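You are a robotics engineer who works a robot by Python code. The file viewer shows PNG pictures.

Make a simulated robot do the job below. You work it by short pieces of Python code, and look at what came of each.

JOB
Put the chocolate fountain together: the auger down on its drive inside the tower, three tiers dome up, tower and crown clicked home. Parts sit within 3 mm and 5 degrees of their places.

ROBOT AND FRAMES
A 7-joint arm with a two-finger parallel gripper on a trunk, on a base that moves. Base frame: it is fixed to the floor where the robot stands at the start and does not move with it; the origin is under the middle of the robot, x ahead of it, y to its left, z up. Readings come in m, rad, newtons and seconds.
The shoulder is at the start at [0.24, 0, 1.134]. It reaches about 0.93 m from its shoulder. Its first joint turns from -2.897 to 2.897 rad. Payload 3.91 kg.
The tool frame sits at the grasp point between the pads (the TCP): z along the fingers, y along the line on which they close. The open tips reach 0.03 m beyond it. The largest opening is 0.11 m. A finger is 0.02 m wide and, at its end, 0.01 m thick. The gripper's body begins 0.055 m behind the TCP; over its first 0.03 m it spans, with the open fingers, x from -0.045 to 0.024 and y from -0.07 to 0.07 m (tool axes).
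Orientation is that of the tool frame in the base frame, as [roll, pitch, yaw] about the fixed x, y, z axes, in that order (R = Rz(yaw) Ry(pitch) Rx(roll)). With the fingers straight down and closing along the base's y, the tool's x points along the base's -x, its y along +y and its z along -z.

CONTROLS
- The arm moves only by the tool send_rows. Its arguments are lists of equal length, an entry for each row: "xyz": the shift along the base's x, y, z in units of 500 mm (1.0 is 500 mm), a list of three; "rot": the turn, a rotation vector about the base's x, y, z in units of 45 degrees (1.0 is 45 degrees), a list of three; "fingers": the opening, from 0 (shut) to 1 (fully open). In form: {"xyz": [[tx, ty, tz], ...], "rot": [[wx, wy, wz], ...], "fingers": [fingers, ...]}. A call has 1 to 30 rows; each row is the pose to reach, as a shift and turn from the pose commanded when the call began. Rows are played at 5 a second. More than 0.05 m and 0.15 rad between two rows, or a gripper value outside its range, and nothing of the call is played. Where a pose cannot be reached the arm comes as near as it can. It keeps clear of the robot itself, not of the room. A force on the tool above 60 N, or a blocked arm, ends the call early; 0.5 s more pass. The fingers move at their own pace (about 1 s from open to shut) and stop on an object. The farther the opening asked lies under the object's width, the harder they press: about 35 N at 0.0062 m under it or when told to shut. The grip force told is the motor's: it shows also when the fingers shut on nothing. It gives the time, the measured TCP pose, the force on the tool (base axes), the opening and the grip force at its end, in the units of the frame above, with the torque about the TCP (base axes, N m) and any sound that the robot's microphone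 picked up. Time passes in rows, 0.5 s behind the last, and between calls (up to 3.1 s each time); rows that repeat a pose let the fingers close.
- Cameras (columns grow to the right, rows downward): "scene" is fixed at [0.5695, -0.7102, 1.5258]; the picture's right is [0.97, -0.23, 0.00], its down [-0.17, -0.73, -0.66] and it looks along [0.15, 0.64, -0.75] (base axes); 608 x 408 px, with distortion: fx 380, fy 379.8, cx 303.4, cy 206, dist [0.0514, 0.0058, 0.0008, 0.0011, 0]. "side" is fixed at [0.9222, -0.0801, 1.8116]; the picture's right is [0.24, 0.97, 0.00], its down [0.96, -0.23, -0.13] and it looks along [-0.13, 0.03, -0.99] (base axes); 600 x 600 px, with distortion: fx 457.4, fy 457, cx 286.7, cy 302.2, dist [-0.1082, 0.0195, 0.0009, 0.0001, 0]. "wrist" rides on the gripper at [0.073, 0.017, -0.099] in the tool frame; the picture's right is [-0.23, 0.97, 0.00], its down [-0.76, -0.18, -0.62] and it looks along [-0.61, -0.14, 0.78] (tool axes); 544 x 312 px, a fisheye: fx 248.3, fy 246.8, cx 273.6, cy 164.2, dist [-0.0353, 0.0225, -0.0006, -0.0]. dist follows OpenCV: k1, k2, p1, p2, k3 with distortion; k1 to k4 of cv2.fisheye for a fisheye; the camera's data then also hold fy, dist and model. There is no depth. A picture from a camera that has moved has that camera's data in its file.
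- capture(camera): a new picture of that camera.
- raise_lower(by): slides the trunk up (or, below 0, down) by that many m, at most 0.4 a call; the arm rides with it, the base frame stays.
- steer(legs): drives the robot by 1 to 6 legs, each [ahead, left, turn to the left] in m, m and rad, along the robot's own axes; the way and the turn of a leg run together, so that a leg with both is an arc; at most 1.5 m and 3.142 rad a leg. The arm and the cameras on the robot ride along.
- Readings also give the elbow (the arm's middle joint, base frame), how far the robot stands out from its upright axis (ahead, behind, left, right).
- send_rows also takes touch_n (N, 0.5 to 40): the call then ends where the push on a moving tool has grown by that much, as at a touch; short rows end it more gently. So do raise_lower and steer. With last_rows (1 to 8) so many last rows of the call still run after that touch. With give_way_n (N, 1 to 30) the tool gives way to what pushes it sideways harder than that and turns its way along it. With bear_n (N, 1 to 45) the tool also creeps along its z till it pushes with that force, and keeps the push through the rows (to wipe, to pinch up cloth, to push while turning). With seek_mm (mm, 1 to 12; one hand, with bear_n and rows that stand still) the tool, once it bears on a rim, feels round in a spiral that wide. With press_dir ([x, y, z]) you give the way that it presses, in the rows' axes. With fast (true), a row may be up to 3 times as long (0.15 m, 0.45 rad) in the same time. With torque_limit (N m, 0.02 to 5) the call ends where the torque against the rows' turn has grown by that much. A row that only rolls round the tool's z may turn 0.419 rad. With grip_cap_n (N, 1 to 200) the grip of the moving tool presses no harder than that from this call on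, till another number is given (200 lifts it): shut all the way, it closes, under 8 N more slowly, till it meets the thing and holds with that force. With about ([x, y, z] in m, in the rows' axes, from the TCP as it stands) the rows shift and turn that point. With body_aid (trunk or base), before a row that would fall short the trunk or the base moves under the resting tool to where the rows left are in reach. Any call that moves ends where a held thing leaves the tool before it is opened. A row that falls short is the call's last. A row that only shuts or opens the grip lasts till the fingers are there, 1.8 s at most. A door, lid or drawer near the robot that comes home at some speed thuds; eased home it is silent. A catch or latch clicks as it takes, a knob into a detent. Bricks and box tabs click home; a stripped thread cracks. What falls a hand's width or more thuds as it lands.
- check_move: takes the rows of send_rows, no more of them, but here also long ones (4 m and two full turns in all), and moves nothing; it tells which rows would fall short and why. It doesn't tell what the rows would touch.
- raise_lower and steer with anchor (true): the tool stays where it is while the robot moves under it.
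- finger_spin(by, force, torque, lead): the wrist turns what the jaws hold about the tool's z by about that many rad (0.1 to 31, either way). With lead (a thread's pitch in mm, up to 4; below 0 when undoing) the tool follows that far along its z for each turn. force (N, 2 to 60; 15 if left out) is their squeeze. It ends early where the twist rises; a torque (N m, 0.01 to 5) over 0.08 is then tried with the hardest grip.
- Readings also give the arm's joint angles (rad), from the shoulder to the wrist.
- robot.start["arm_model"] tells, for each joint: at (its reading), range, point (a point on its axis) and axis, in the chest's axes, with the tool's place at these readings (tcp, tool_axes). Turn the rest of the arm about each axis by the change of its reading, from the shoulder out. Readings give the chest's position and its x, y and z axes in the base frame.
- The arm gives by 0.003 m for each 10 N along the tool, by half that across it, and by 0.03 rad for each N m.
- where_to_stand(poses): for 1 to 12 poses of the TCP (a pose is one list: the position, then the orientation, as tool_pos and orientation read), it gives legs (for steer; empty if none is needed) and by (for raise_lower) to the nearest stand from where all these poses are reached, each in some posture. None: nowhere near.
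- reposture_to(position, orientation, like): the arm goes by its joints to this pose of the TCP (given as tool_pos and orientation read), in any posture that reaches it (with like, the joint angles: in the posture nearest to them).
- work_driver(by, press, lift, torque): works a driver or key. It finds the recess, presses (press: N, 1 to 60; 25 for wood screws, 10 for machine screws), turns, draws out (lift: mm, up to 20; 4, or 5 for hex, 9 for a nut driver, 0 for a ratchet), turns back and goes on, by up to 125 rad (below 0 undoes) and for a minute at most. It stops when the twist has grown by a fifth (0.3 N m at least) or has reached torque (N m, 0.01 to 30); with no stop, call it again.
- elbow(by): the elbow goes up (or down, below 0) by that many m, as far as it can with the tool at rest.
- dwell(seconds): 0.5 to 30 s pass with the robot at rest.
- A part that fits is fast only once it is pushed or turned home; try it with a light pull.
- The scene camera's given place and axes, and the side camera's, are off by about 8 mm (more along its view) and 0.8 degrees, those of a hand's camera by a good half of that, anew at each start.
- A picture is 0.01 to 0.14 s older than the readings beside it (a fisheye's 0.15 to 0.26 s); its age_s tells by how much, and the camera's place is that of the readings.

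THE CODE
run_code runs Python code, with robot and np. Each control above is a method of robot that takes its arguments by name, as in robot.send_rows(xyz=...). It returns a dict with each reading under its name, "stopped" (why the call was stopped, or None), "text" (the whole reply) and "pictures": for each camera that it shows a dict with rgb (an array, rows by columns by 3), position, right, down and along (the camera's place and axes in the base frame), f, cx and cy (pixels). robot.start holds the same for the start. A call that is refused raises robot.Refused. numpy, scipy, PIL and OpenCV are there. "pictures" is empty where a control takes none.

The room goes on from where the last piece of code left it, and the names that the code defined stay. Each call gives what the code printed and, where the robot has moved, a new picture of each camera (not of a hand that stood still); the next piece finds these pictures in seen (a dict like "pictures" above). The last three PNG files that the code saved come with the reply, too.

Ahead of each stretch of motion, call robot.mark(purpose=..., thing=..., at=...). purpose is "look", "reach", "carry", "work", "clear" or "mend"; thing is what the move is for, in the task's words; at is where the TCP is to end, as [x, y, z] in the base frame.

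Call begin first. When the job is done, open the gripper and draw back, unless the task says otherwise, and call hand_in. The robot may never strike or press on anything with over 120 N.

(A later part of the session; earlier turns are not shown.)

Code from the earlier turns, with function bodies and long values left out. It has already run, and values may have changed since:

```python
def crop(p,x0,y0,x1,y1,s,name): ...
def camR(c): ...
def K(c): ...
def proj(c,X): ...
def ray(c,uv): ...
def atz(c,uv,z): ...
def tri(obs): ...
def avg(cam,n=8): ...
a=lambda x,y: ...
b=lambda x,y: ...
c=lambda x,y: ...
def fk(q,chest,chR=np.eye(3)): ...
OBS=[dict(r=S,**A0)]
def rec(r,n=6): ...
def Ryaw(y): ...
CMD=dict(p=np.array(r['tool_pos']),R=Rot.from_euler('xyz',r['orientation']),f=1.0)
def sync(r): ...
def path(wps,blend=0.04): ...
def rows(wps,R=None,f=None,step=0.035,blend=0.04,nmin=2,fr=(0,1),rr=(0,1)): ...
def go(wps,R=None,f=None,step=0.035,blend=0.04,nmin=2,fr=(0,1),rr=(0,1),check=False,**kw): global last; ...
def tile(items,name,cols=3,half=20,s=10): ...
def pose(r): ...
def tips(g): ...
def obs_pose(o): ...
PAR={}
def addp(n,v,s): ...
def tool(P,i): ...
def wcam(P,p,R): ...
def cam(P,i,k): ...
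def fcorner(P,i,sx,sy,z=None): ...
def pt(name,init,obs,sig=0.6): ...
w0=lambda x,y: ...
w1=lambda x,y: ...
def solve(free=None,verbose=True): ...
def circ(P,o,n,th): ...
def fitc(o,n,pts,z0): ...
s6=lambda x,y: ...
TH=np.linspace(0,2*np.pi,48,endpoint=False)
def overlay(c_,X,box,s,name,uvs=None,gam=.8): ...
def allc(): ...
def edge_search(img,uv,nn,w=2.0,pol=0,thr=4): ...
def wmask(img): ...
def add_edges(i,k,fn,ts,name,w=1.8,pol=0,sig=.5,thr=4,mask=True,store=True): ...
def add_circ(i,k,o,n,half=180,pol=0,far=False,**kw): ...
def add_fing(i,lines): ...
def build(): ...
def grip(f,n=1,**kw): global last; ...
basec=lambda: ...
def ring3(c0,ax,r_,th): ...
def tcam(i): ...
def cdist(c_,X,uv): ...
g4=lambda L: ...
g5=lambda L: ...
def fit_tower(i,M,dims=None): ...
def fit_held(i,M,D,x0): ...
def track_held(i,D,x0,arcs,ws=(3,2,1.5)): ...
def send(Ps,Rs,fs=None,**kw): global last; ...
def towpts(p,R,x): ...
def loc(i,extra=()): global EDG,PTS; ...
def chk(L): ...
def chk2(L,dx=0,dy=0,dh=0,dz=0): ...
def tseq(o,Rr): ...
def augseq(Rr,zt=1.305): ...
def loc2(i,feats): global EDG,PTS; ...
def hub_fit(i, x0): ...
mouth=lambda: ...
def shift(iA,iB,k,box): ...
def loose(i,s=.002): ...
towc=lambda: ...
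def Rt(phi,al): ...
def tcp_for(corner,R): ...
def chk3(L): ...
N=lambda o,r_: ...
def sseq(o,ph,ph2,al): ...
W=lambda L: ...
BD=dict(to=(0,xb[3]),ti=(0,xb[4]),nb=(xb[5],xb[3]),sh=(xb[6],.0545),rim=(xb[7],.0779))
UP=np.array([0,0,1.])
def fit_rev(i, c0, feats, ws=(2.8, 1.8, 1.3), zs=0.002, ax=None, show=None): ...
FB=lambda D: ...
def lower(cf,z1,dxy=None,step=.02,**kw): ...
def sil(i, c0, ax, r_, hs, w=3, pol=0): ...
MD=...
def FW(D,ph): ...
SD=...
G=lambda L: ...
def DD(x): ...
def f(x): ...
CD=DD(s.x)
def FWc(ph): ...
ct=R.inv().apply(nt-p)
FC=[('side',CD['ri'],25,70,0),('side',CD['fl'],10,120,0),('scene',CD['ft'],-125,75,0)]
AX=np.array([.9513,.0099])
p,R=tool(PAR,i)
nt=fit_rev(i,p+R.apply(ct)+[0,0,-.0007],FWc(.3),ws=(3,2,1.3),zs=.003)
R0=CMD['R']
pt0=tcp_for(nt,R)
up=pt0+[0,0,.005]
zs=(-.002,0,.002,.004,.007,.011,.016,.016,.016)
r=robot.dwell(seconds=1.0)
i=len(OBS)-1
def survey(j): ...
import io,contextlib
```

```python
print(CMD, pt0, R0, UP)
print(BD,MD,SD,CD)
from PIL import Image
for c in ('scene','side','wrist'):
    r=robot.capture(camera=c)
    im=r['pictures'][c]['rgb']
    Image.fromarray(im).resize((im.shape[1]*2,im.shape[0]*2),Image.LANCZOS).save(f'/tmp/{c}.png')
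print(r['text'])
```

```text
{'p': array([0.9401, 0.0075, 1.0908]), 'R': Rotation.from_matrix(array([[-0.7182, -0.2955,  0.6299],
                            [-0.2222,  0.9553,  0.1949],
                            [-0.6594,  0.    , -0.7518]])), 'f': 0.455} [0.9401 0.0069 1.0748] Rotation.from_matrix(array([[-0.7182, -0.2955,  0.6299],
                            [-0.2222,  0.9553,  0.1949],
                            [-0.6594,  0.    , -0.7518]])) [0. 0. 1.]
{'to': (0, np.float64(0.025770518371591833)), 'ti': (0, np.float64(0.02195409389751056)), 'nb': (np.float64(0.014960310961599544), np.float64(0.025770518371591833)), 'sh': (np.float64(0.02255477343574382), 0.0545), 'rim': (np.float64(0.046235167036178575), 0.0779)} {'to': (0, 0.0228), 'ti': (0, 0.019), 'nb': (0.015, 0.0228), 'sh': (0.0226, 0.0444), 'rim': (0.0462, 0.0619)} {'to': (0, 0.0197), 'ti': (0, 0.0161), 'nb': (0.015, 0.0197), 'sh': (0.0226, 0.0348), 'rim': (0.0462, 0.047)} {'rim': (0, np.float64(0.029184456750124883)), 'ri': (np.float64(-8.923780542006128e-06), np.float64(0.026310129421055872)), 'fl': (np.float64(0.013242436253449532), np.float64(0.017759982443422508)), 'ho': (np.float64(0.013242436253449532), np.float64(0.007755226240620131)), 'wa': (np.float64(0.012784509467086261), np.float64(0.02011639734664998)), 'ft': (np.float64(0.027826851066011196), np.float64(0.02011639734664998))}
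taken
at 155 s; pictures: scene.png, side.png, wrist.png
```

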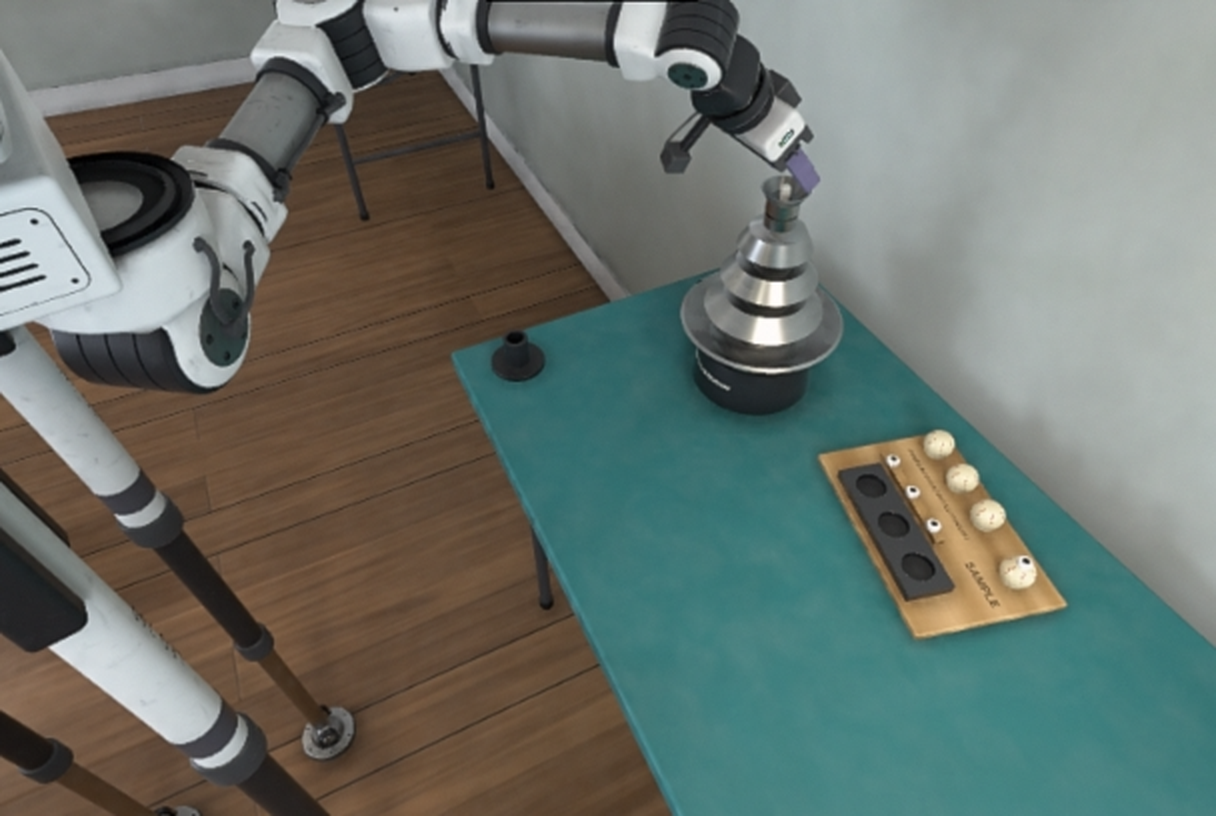

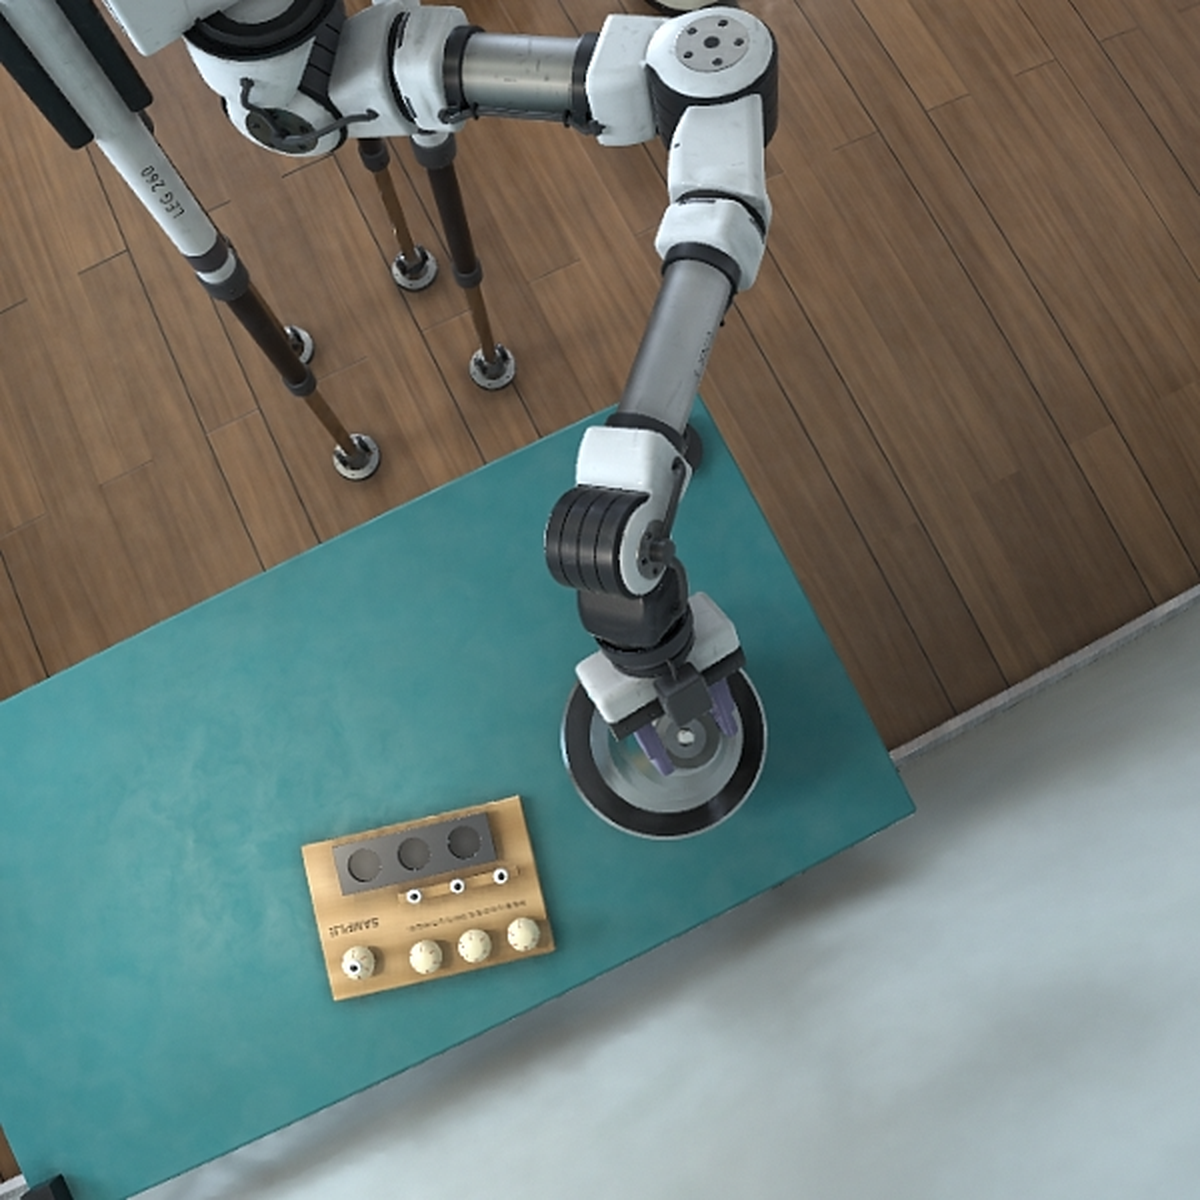

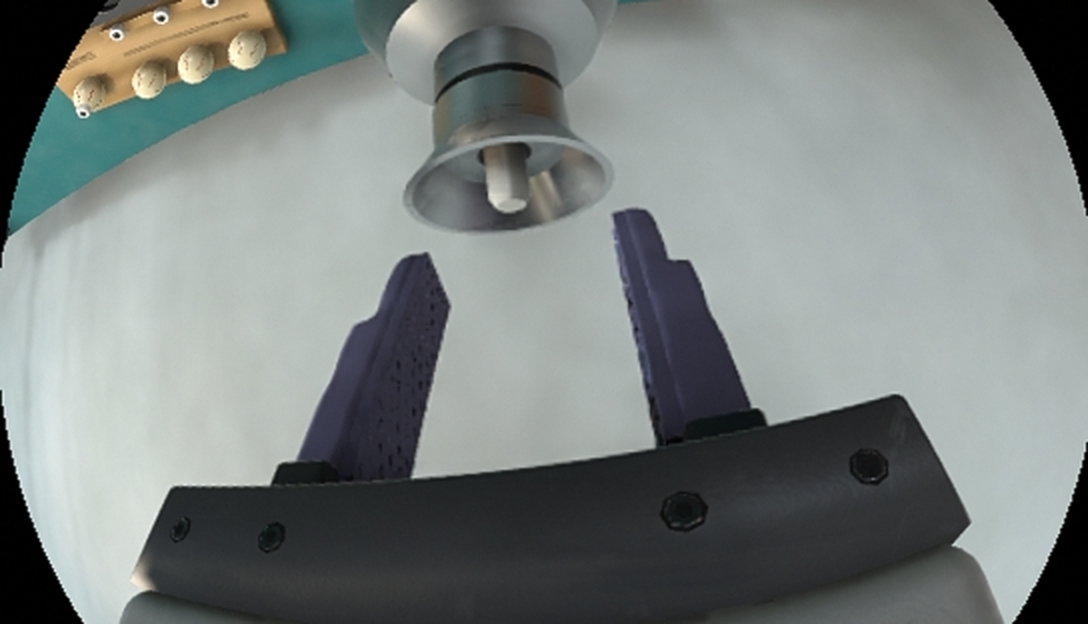

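```python
items=[]
for i,k in((0,'side'),(0,'scene'),(1,'wrist'),(2,'wrist'),(3,'wrist'),(3,'scene')):
    c_=cam(PAR,i,k);uv=proj(c_,np.array([[*AX,.822]]))[0];print(i,k,uv)
    items.append((c_,uv))
tile(items,'/tmp/a.png',cols=3,half=25,s=8)
ims=[]
for i in (0,15,16,17,21):
    c_=cam(PAR,i,'scene')
    ims.append(Image.fromarray(np.clip(c_['rgb'],0,255).astype(np.uint8)).crop((220,0,460,220)).resize((720,660),Image.BICUBIC))
im=Image.new('RGB',(720*3,660*2))
for j,t in enumerate(ims): im.paste(t,((j%3)*720,(j//3)*660))
im.save('/tmp/b.png')
ims=[]
for i in (12,13,14,16,17,21):
    c_=cam(PAR,i,'wrist')
    ims.append(Image.fromarray(np.clip(c_['rgb'],0,255).astype(np.uint8)).resize((816,468),Image.BICUBIC))
im=Image.new('RGB',(816*2,468*3))
for j,t in enumerate(ims): im.paste(t,((j%2)*816,(j//2)*468))
im.save('/tmp/c.png')
print({k:np.round(v,4) for k,v in PAR.items() if not (k[0]=='t' and k[1:].isdigit())})
```

```text
0 side [330.4663 367.1365]
0 scene [378.6156 165.2972]
1 wrist [256.7122 138.6631]
2 wrist [211.9081  51.9357]
3 wrist [213.6737 -78.4151]
3 scene [378.6156 165.2972]
{'wrist': array([-0.006 ,  0.0046,  0.0117, -0.0013, -0.0068, -0.0018]), 'scene': array([ 0.0017,  0.0049,  0.0086,  0.0064,  0.0001, -0.002 ]), 'side': array([-0.0019, -0.0013, -0.0018,  0.0027,  0.0018,  0.0002]), 'fing': array([0.0098, 0.0297, 0.0003]), 'c1': array([0.5302, 0.1614, 0.7325]), 'c2': array([1.1127, 0.2886, 0.7348]), 'm_sock': array([0.9513, 0.0103, 0.8282]), 'm_tow': array([1.101 , 0.076 , 0.9477]), 'm_small': array([ 0.6942, -0.0288,  0.7851]), 'm_big': array([ 0.7737, -0.2745,  0.7836]), 'm_mid': array([ 0.8839, -0.4205,  0.7827]), 'b1': array([ 0.9809, -0.1629,  0.756 ]), 'base': array([0.9508, 0.01  ]), 'tow': array([1.1012, 0.0761]), 'small': array([ 0.6946, -0.0289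]), 'big': array([ 0.7733, -0.2748]), 'mid': array([ 0.8839, -0.4202]), 'crown': array([ 0.7639, -0.4486]), 'stand': array([0.6253, 0.1125]), 'base.rim': array([0.8494, 0.1079]), 'base.floor': array([0.8181, 0.0659]), 'base.so': array([0.8306, 0.0304]), 'base.si': array([0.8325, 0.0268]), 'tow.ti': array([0.9482, 0.0127]), 'big.rim': array([0.7383, 0.0779]), 'big.sh': array([0.7609, 0.0545]), 'big.ti': array([0.7841, 0.0218]), 'mid.rim': array([0.7379, 0.0619]), 'mid.sh': array([0.7608, 0.0445]), 'mid.ti': array([0.7841, 0.0188]), 'small.rim': array([0.7381, 0.0471]), 'small.sh': array([0.7613, 0.0349]), 'small.ti': array([0.7841, 0.0159]), 'crown.rim': array([0.7655, 0.0294]), 'stand.rim': array([0.7411, 0.0398]), 'tow.to': array([0.9461, 0.015 ]), 'tow.s3': array([0.9104, 0.0183]), 'tow.s2': array([0.8639, 0.0217]), 'tow.s1': array([0.8133, 0.0247]), 'top': array([0.9513, 0.0101]), 'top.ti': array([1.0296, 0.0126]), 'top.s3': array([0.992, 0.019]), 'top.s2': array([0.9456, 0.0221]), 'top.s1': array([0.8967, 0.0258]), 'top.to': array([1.0288, 0.0157])}
at 155 s; pictures: a.png, c.png
```

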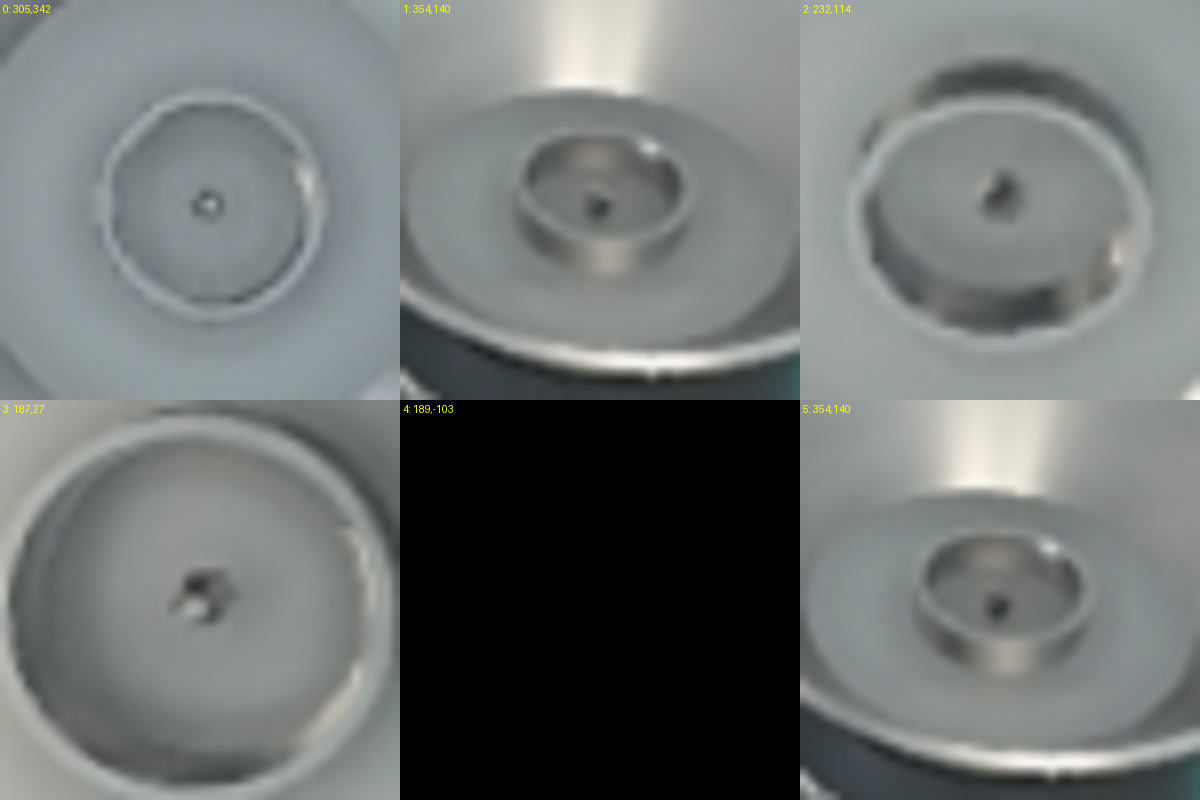

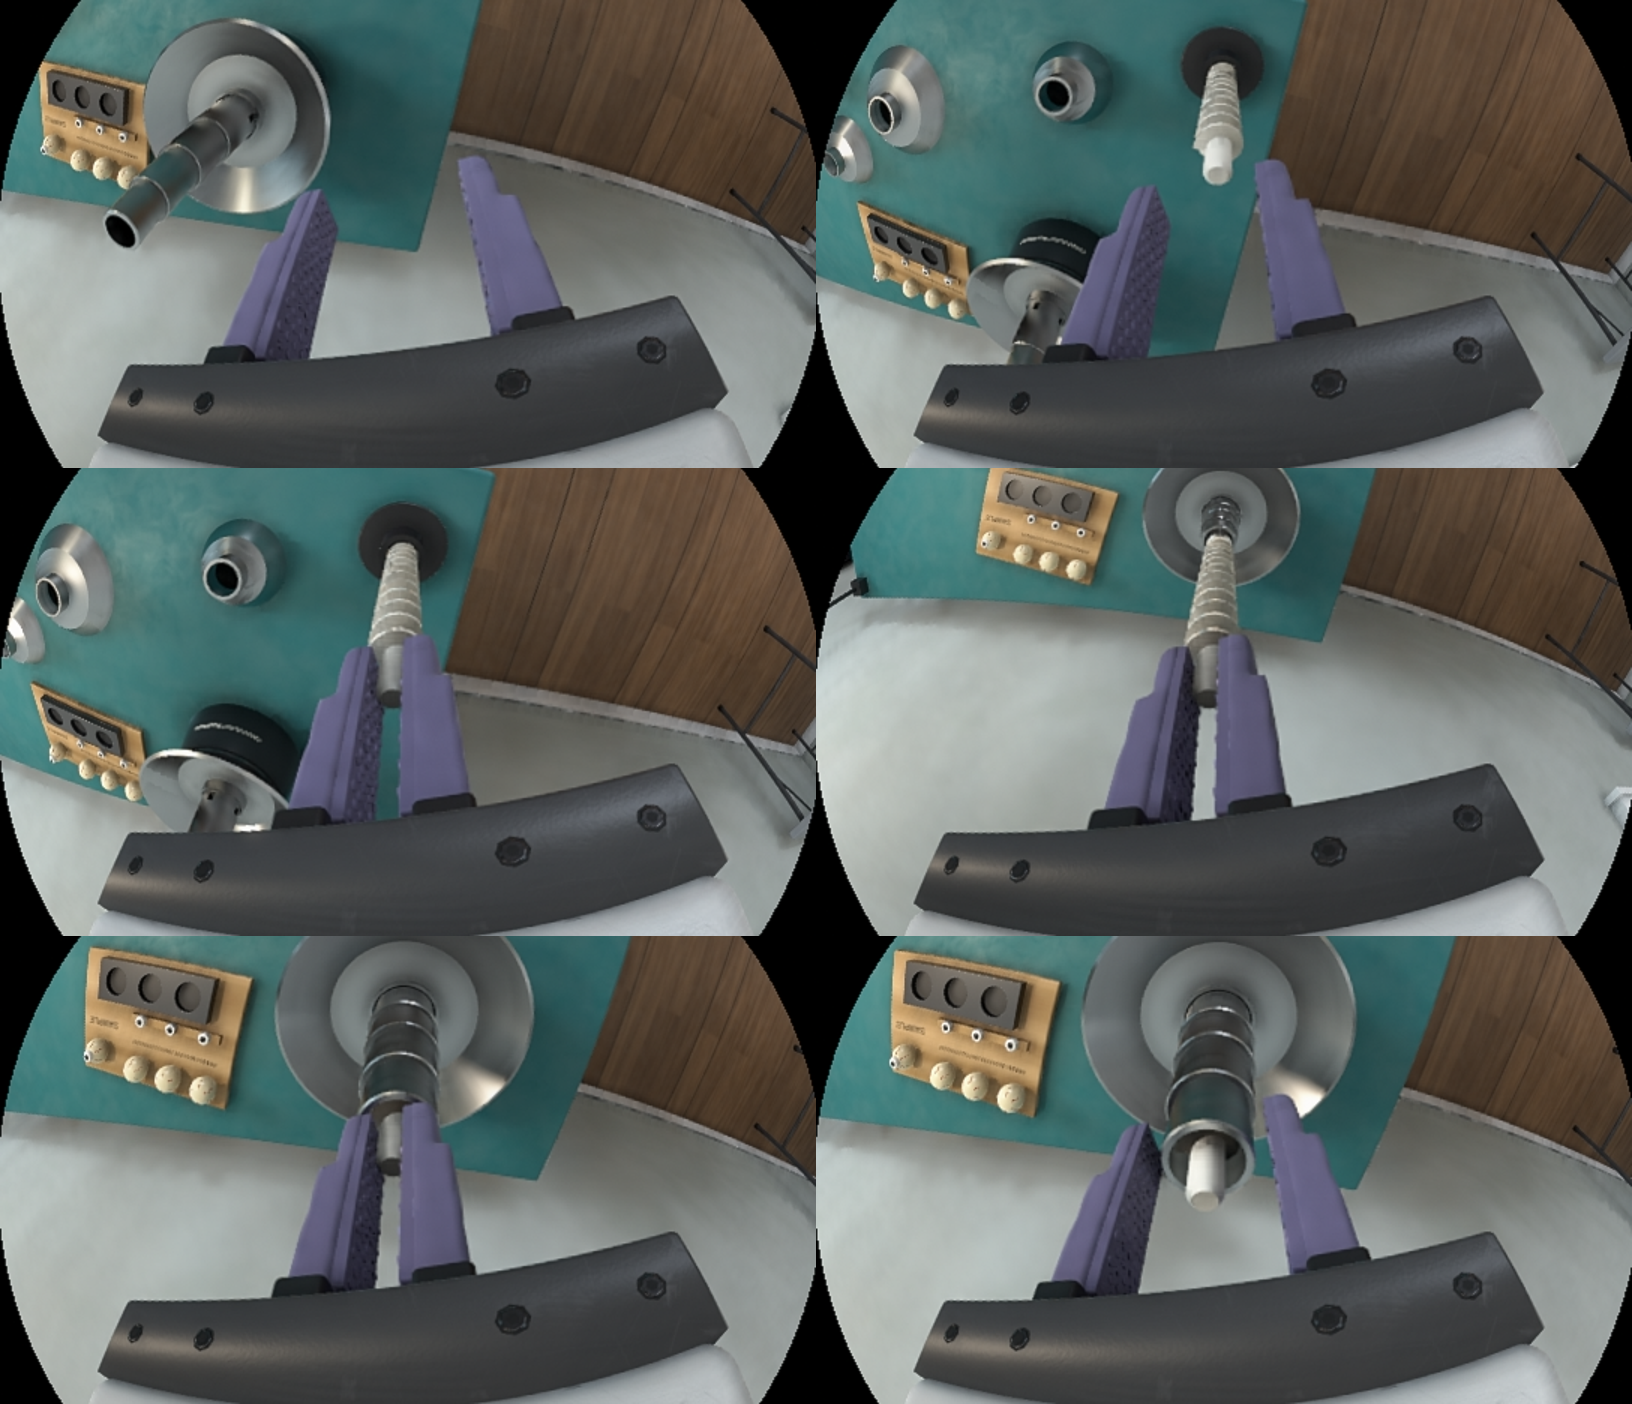

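```python
print(FC,ct)
def rel(j):
    x=fit_rev(j,np.r_[AX,1.044],FWc(.3),ws=(3,2,1.3))
    p,R=tool(PAR,j)
    cor=p+R.apply([.0098,0,.0297])
    h=np.array([np.cos(.3),np.sin(.3),0]);s=np.array([-np.sin(.3),np.cos(.3),0])
    d=cor-np.array(x[:3])
    print('crown',x,'corner',cor,'corner-crown: ahead %.4f left %.4f up %.4f'%(d@h,d@s,d[2]),'tool y tilt',R.apply([0,1,0])[2])
    return x,d
x68,d68=rel(68)
x66,d66=rel(66)
x65,d65=rel(65)
```

```text
[('side', (np.float64(-8.923780542006128e-06), np.float64(0.026310129421055872)), 25, 70, 0), ('side', (np.float64(0.013242436253449532), np.float64(0.017759982443422508)), 10, 120, 0), ('scene', (np.float64(0.027826851066011196), np.float64(0.02011639734664998)), -125, 75, 0)] [-0.0009 -0.0002  0.0208]
fit [0.9457 0.0089 1.0474] dr [ 0.2 -0.7  0.4 -0.1] rms 0.56 [3, 13, 14, 5]
crown [0.9457 0.0089 1.0474] corner [0.9517 0.011  1.0576] corner-crown: ahead 0.0064 left 0.0002 up 0.0101 tool y tilt -0.006698070906581019
fit [0.9507 0.0098 1.046 ] dr [ 0.   1.  -1.8  0. ] rms 0.65 [7, 9, 14, 11]
crown [0.9507 0.0098 1.046 ] corner [0.9504 0.0122 1.0438] corner-crown: ahead 0.0004 left 0.0023 up -0.0022 tool y tilt -0.01204157610701366
fit [0.9415 0.0092 1.0477] dr [-0.  -0.3  0.2 -0.1] rms 0.43 [0, 12, 15, 8]
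crown [0.9415 0.0092 1.0477] corner [0.9501 0.01   1.0327] corner-crown: ahead 0.0084 left -0.0018 up -0.0150 tool y tilt -0.0024708800448977747
at 155 s; pictures: none, as the robot has not moved
```

```python
o=survey(68)
def crownpts(c):
    return np.vstack([ring3(np.array(c)-UP*CD[k][0],-UP,CD[k][1],TH) for k in('rim','ri','ho')])
def fingpts(j):
    p,R=tool(PAR,j);g=OBS[j]['r']['finger_gap']/2
    return np.array([p+R.apply([x,s*(g+t),.0297]) for s in(1,-1) for x in(.0098,-.0098) for t in(0,.003,.01)])
for j,nm in((68,'a'),(66,'b')):
    overlay(cam(PAR,j,'wrist'),np.vstack([crownpts(np.r_[AX,1.044]),fingpts(j)]),(175,30,355,170),7,f'/tmp/{nm}.png')
overlay(cam(PAR,68,'side'),np.vstack([crownpts(np.r_[AX,1.044]),fingpts(68)]),(305,335,385,405),14,'/tmp/c.png')
```

```text
fit [0.9511 0.0102 0.9157] dr [ 0.3 -0. ] rms 0.12 [25, 20]
fit [0.9506 0.0104 0.9658] dr [ 0.4 -0.1] rms 0.22 [15, 20]
fit [0.9509 0.01   1.0126] dr [ 0.1 -0.  -0.1] rms 0.28 [15, 19, 14]
fit [0.9512 0.0098 1.044 ] dr [-0.1 -0.3] rms 0.14 [16, 27]
at 155 s; pictures: a.png, b.png, c.png
```

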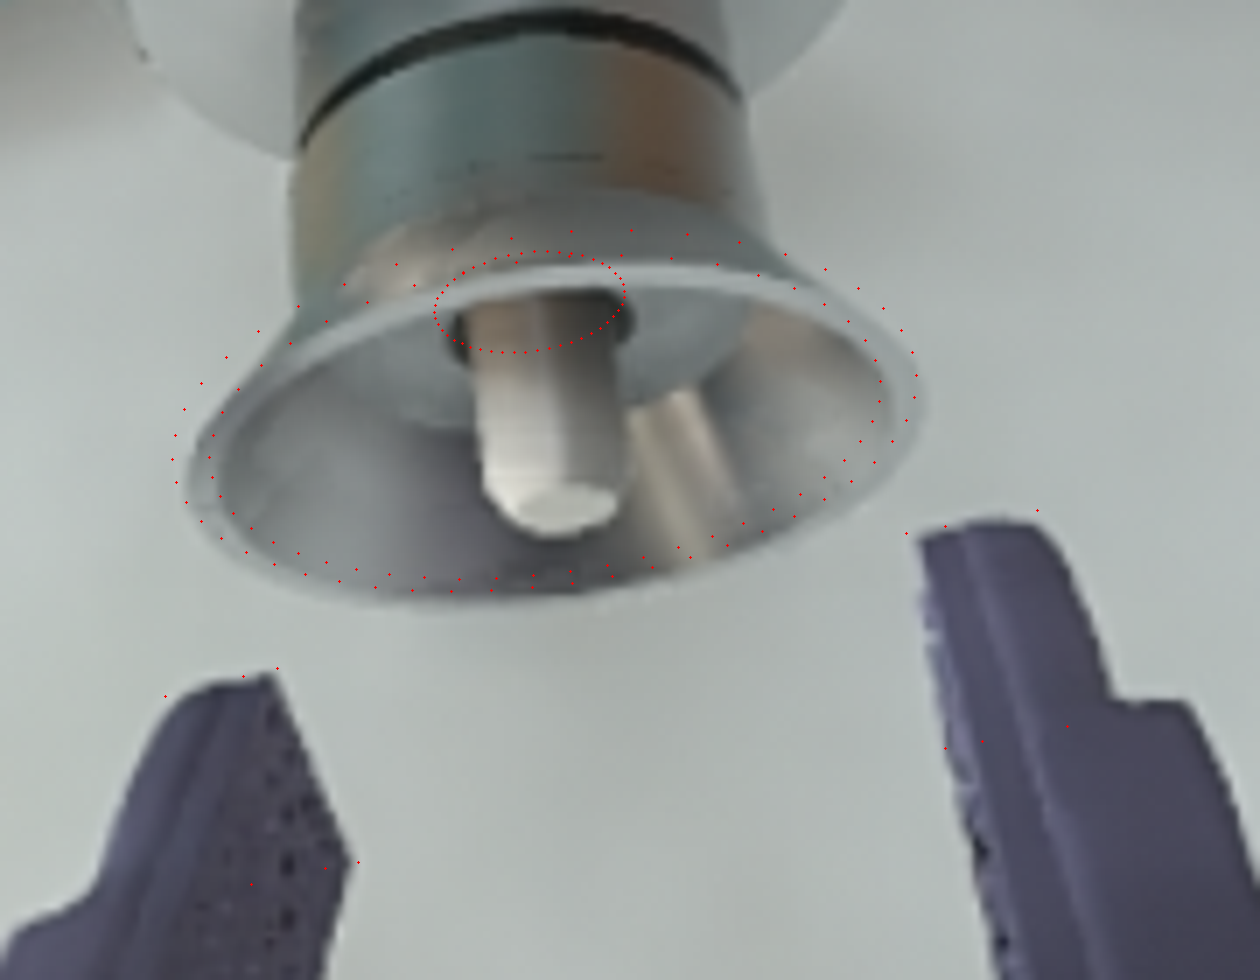

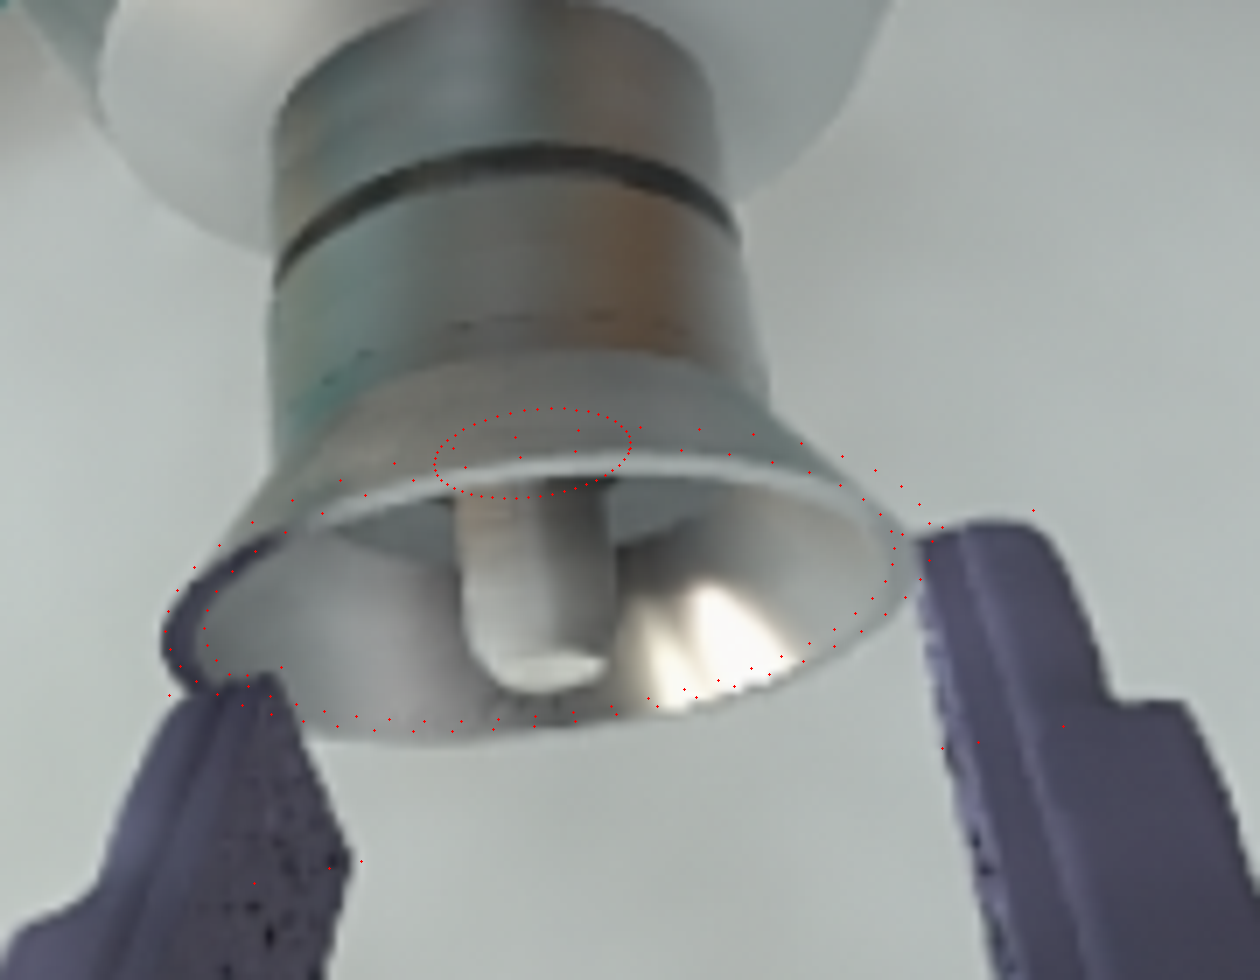

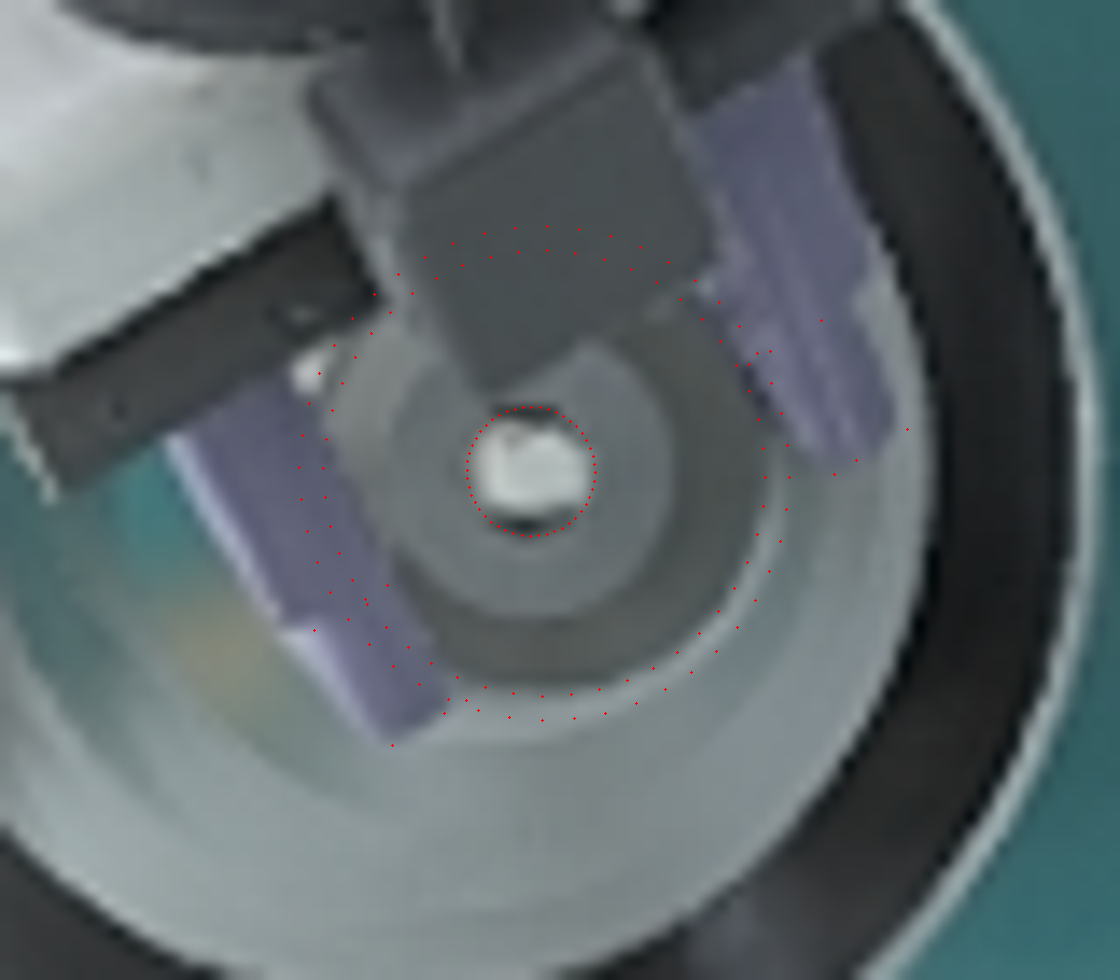

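```python
p0=CMD['p'].copy()
tgt=p0+[-.0003,-.0007,-.057]
robot.mark(purpose='mend',thing='tower',at=[0.940,0.007,1.029])
dz=[.0005,.002,.005,.011,.021,.033,.044,.052,.056,.057]
fs=[.56,.63,.63,.63,.63,.63,.60,.568,.568,.568]
Ps=[p0+np.array([-.0003,-.0007,0])*min(1,d/.011)-UP*d for d in dz]
r=send(Ps,[R0]*len(Ps),fs);rec(r)
j=len(OBS)-1
def tierpts(c,D): return np.vstack([ring3(np.array(c)-UP*D[k][0],-UP,D[k][1],TH) for k in('to','nb','sh','rim')])
overlay(cam(PAR,j,'wrist'),np.vstack([crownpts(np.r_[AX,1.044]),tierpts(np.r_[AX,1.0123],SD),fingpts(j)]),(160,40,370,240),6,'/tmp/a.png')
```

```text
stopped: None
time: 157.9
tool_pos: [0.9389, 0.0066, 1.0286]
orientation: [-3.134, 0.716, -2.838]
contact_force: [0.6, 0.4, 0.1]
torque: [-0.04, -0.01, -0.03]
finger_gap: 0.0629
grasp_force: 0.1
joint angles: [-0.84, 1.717, 1.562, 1.796, 2.023, 1.117, 2.107]
elbow: [0.4905, 0.1365, 1.1858]
obs 69
at 158 s; pictures: scene, wrist, side, a.png
```

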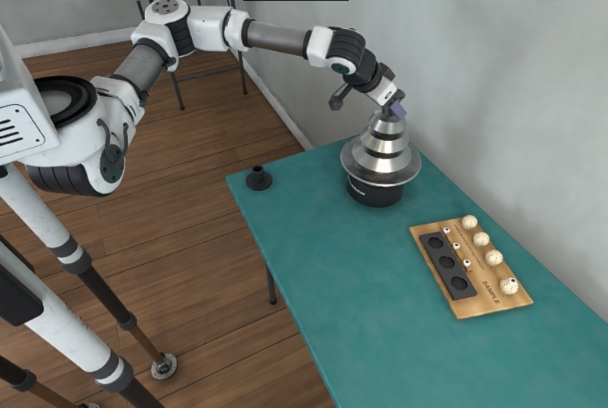

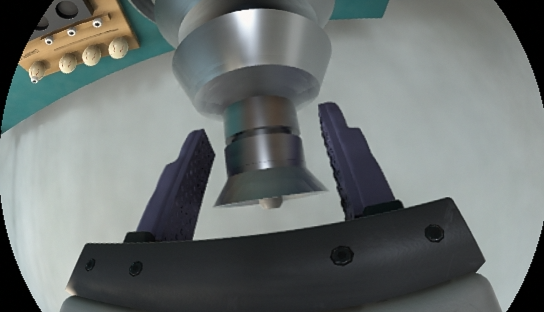

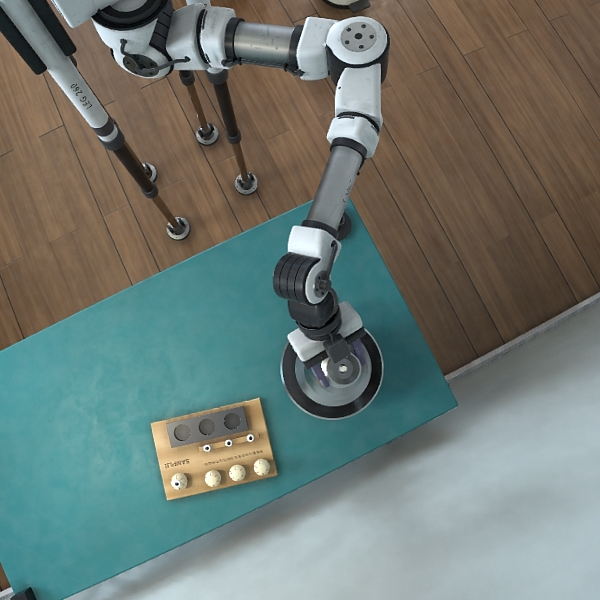

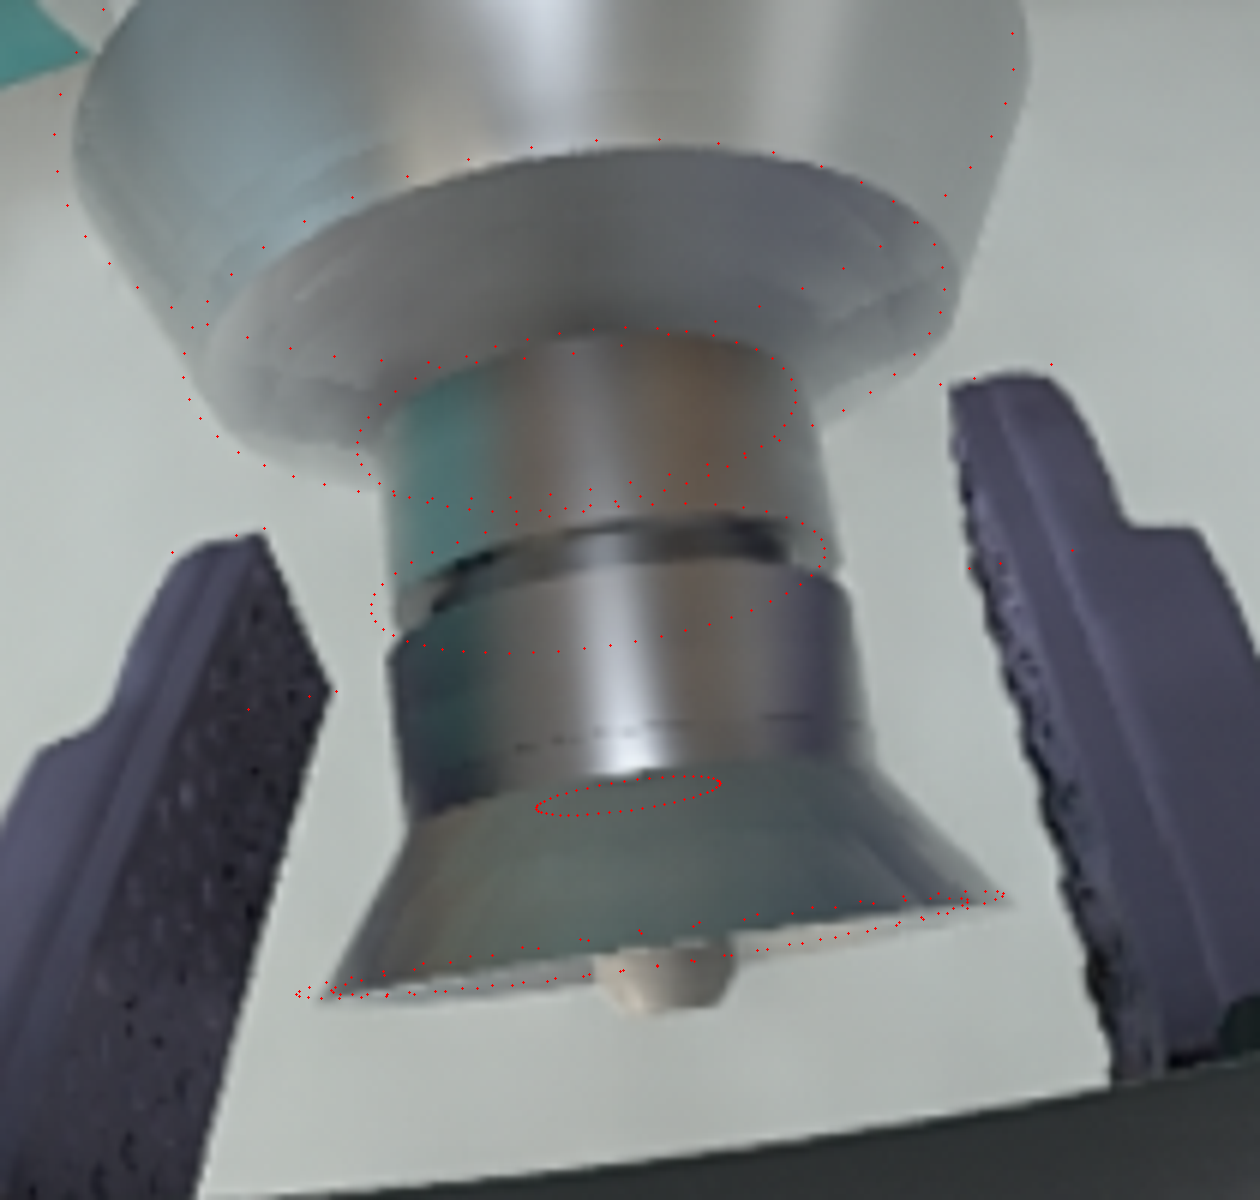

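```python
a0=np.degrees(.3)+180
def rel2(j,show=None):
    c0=np.r_[AX+[-.0004,.0015],1.0133]
    x=fit_rev(j,c0,[('wrist',SD['sh'],a0+15,55,0),('wrist',SD['sh'],a0+115,18,0),('wrist',SD['sh'],a0-115,18,0),('wrist',SD['to'],a0,50,0),('wrist',SD['rim'],a0+65,12,0),('wrist',SD['rim'],a0-65,12,0)],ws=(2,1.5,1.2),show=show)
    p,R=tool(PAR,j);cor=p+R.apply([.0098,0,.0297])
    h=np.array([np.cos(.3),np.sin(.3),0]);s=np.array([-np.sin(.3),np.cos(.3),0]);d=cor-x
    g=OBS[j]['r']['finger_gap']/2
    zc=-.015-.0076*(g-.0197)/.0151
    print('ahead %.4f left %.4f above dome %.4f'%(d@h,d@s,d[2]-zc));return d
d=rel2(69,[('wrist',(160,10,370,200),6,'/tmp/a.png')])
print(CMD['p'])
```

```text
fit [0.952  0.0115 1.0125] dr [-0.1 -0.6 -0.2 -1.1 -0.   0.1] rms 0.25 [11, 11, 12, 11, 12, 10]
ahead -0.0018 left -0.0005 above dome 0.0083
[0.9398 0.0068 1.0338]
at 158 s; pictures: a.png
```

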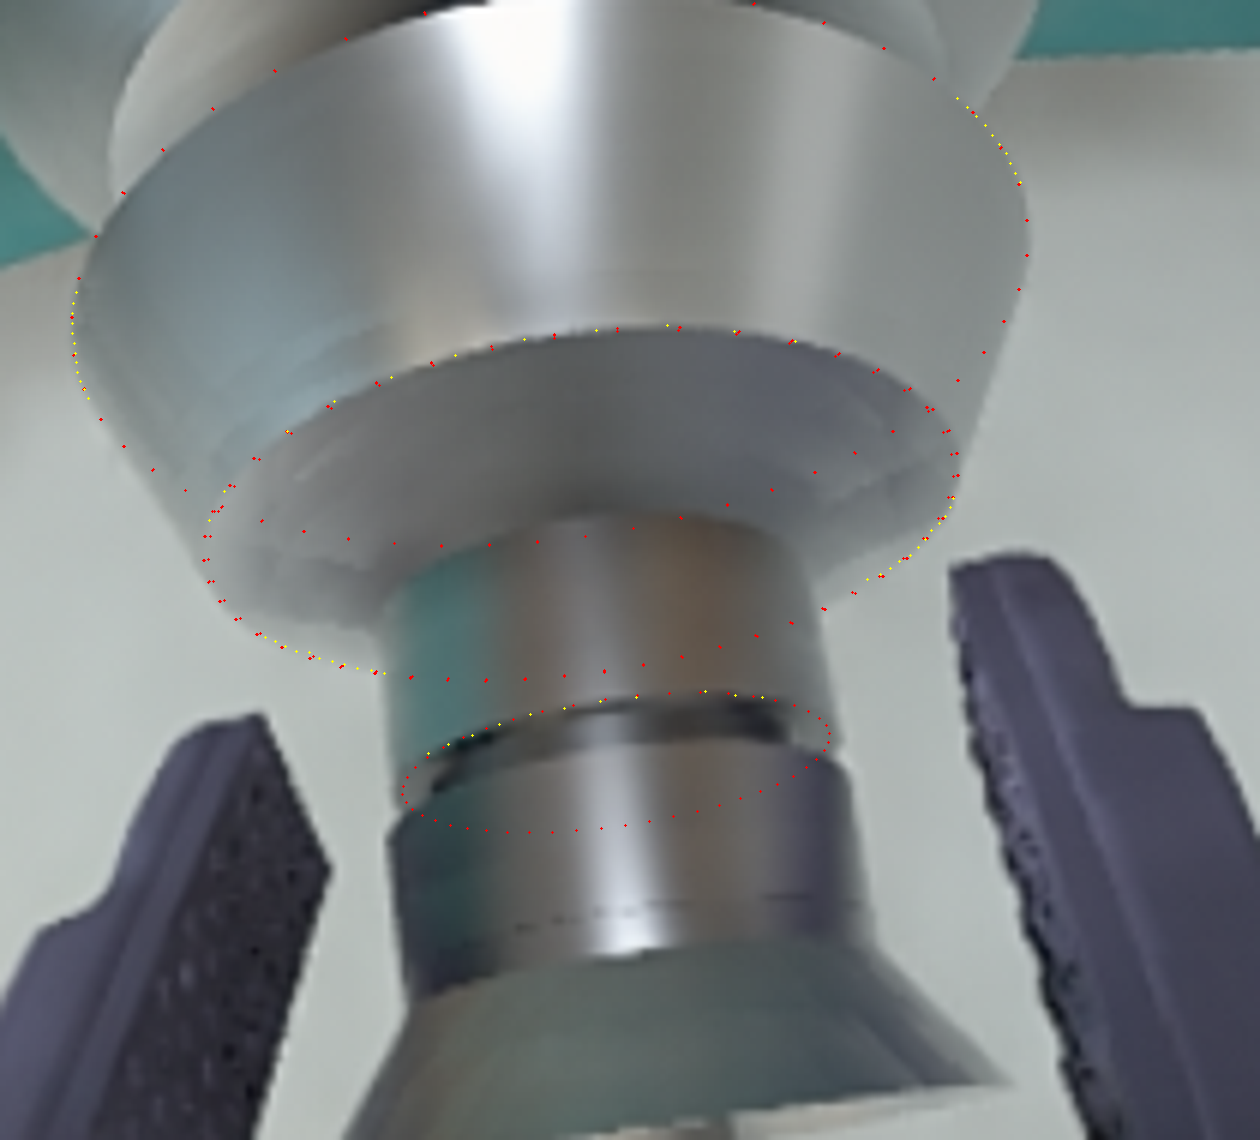

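```python
H=np.array([np.cos(.3),np.sin(.3),0]);S=np.array([-np.sin(.3),np.cos(.3),0])
p0=CMD['p'].copy()
robot.mark(purpose='work',thing='tower',at=[0.940,0.007,1.020])
dz=[.002,.004,.0058,.007,.0078,.0084,.0088,.0088,.0088]
Ps=[p0+(H*.0012+S*.0003)*min(1,d/.005)-UP*d for d in dz]
r=send(Ps,[R0]*len(Ps))
for it in range(4):
    Fz=r['mean force'][2]
    if 'heard' in r['text'] or Fz>4.5 or np.hypot(*r['mean force'][:2])>1.6: break
    st=float(np.clip((4.6-Fz)/2.4,.5,1.2))*1e-3
    p1=CMD['p'].copy()
    Ps=[p1+(H*.2-UP)*st*u for u in(1/3,2/3,1,1,1)]
    r=send(Ps,[R0]*len(Ps))
rec(r);j=len(OBS)-1
d=rel2(j,[('wrist',(160,30,370,240),6,'/tmp/a.png')])
```

```text
stopped: None
time: 159.8
tool_pos: [0.9398, 0.0076, 1.021]
orientation: [-3.134, 0.718, -2.836]
contact_force: [0.8, 0.1, 4.7]
mean force: [0.2, 0.41, 3.99]
torque: [0.06, -0.02, 0.03]
finger_gap: 0.063
grasp_force: 0.9
joint angles: [-0.838, 1.709, 1.576, 1.794, 2.04, 1.108, 2.1]
elbow: [0.4908, 0.1396, 1.1849]
heard: snap
obs 70
fit [0.952  0.0111 1.0131] dr [ 0.  -0.7 -0.7 -0.9 -0.  -0. ] rms 0.27 [13, 8, 9, 11, 12, 11]
ahead -0.0001 left 0.0001 above dome 0.0001
at 160 s; pictures: scene, wrist, side, a.png
```

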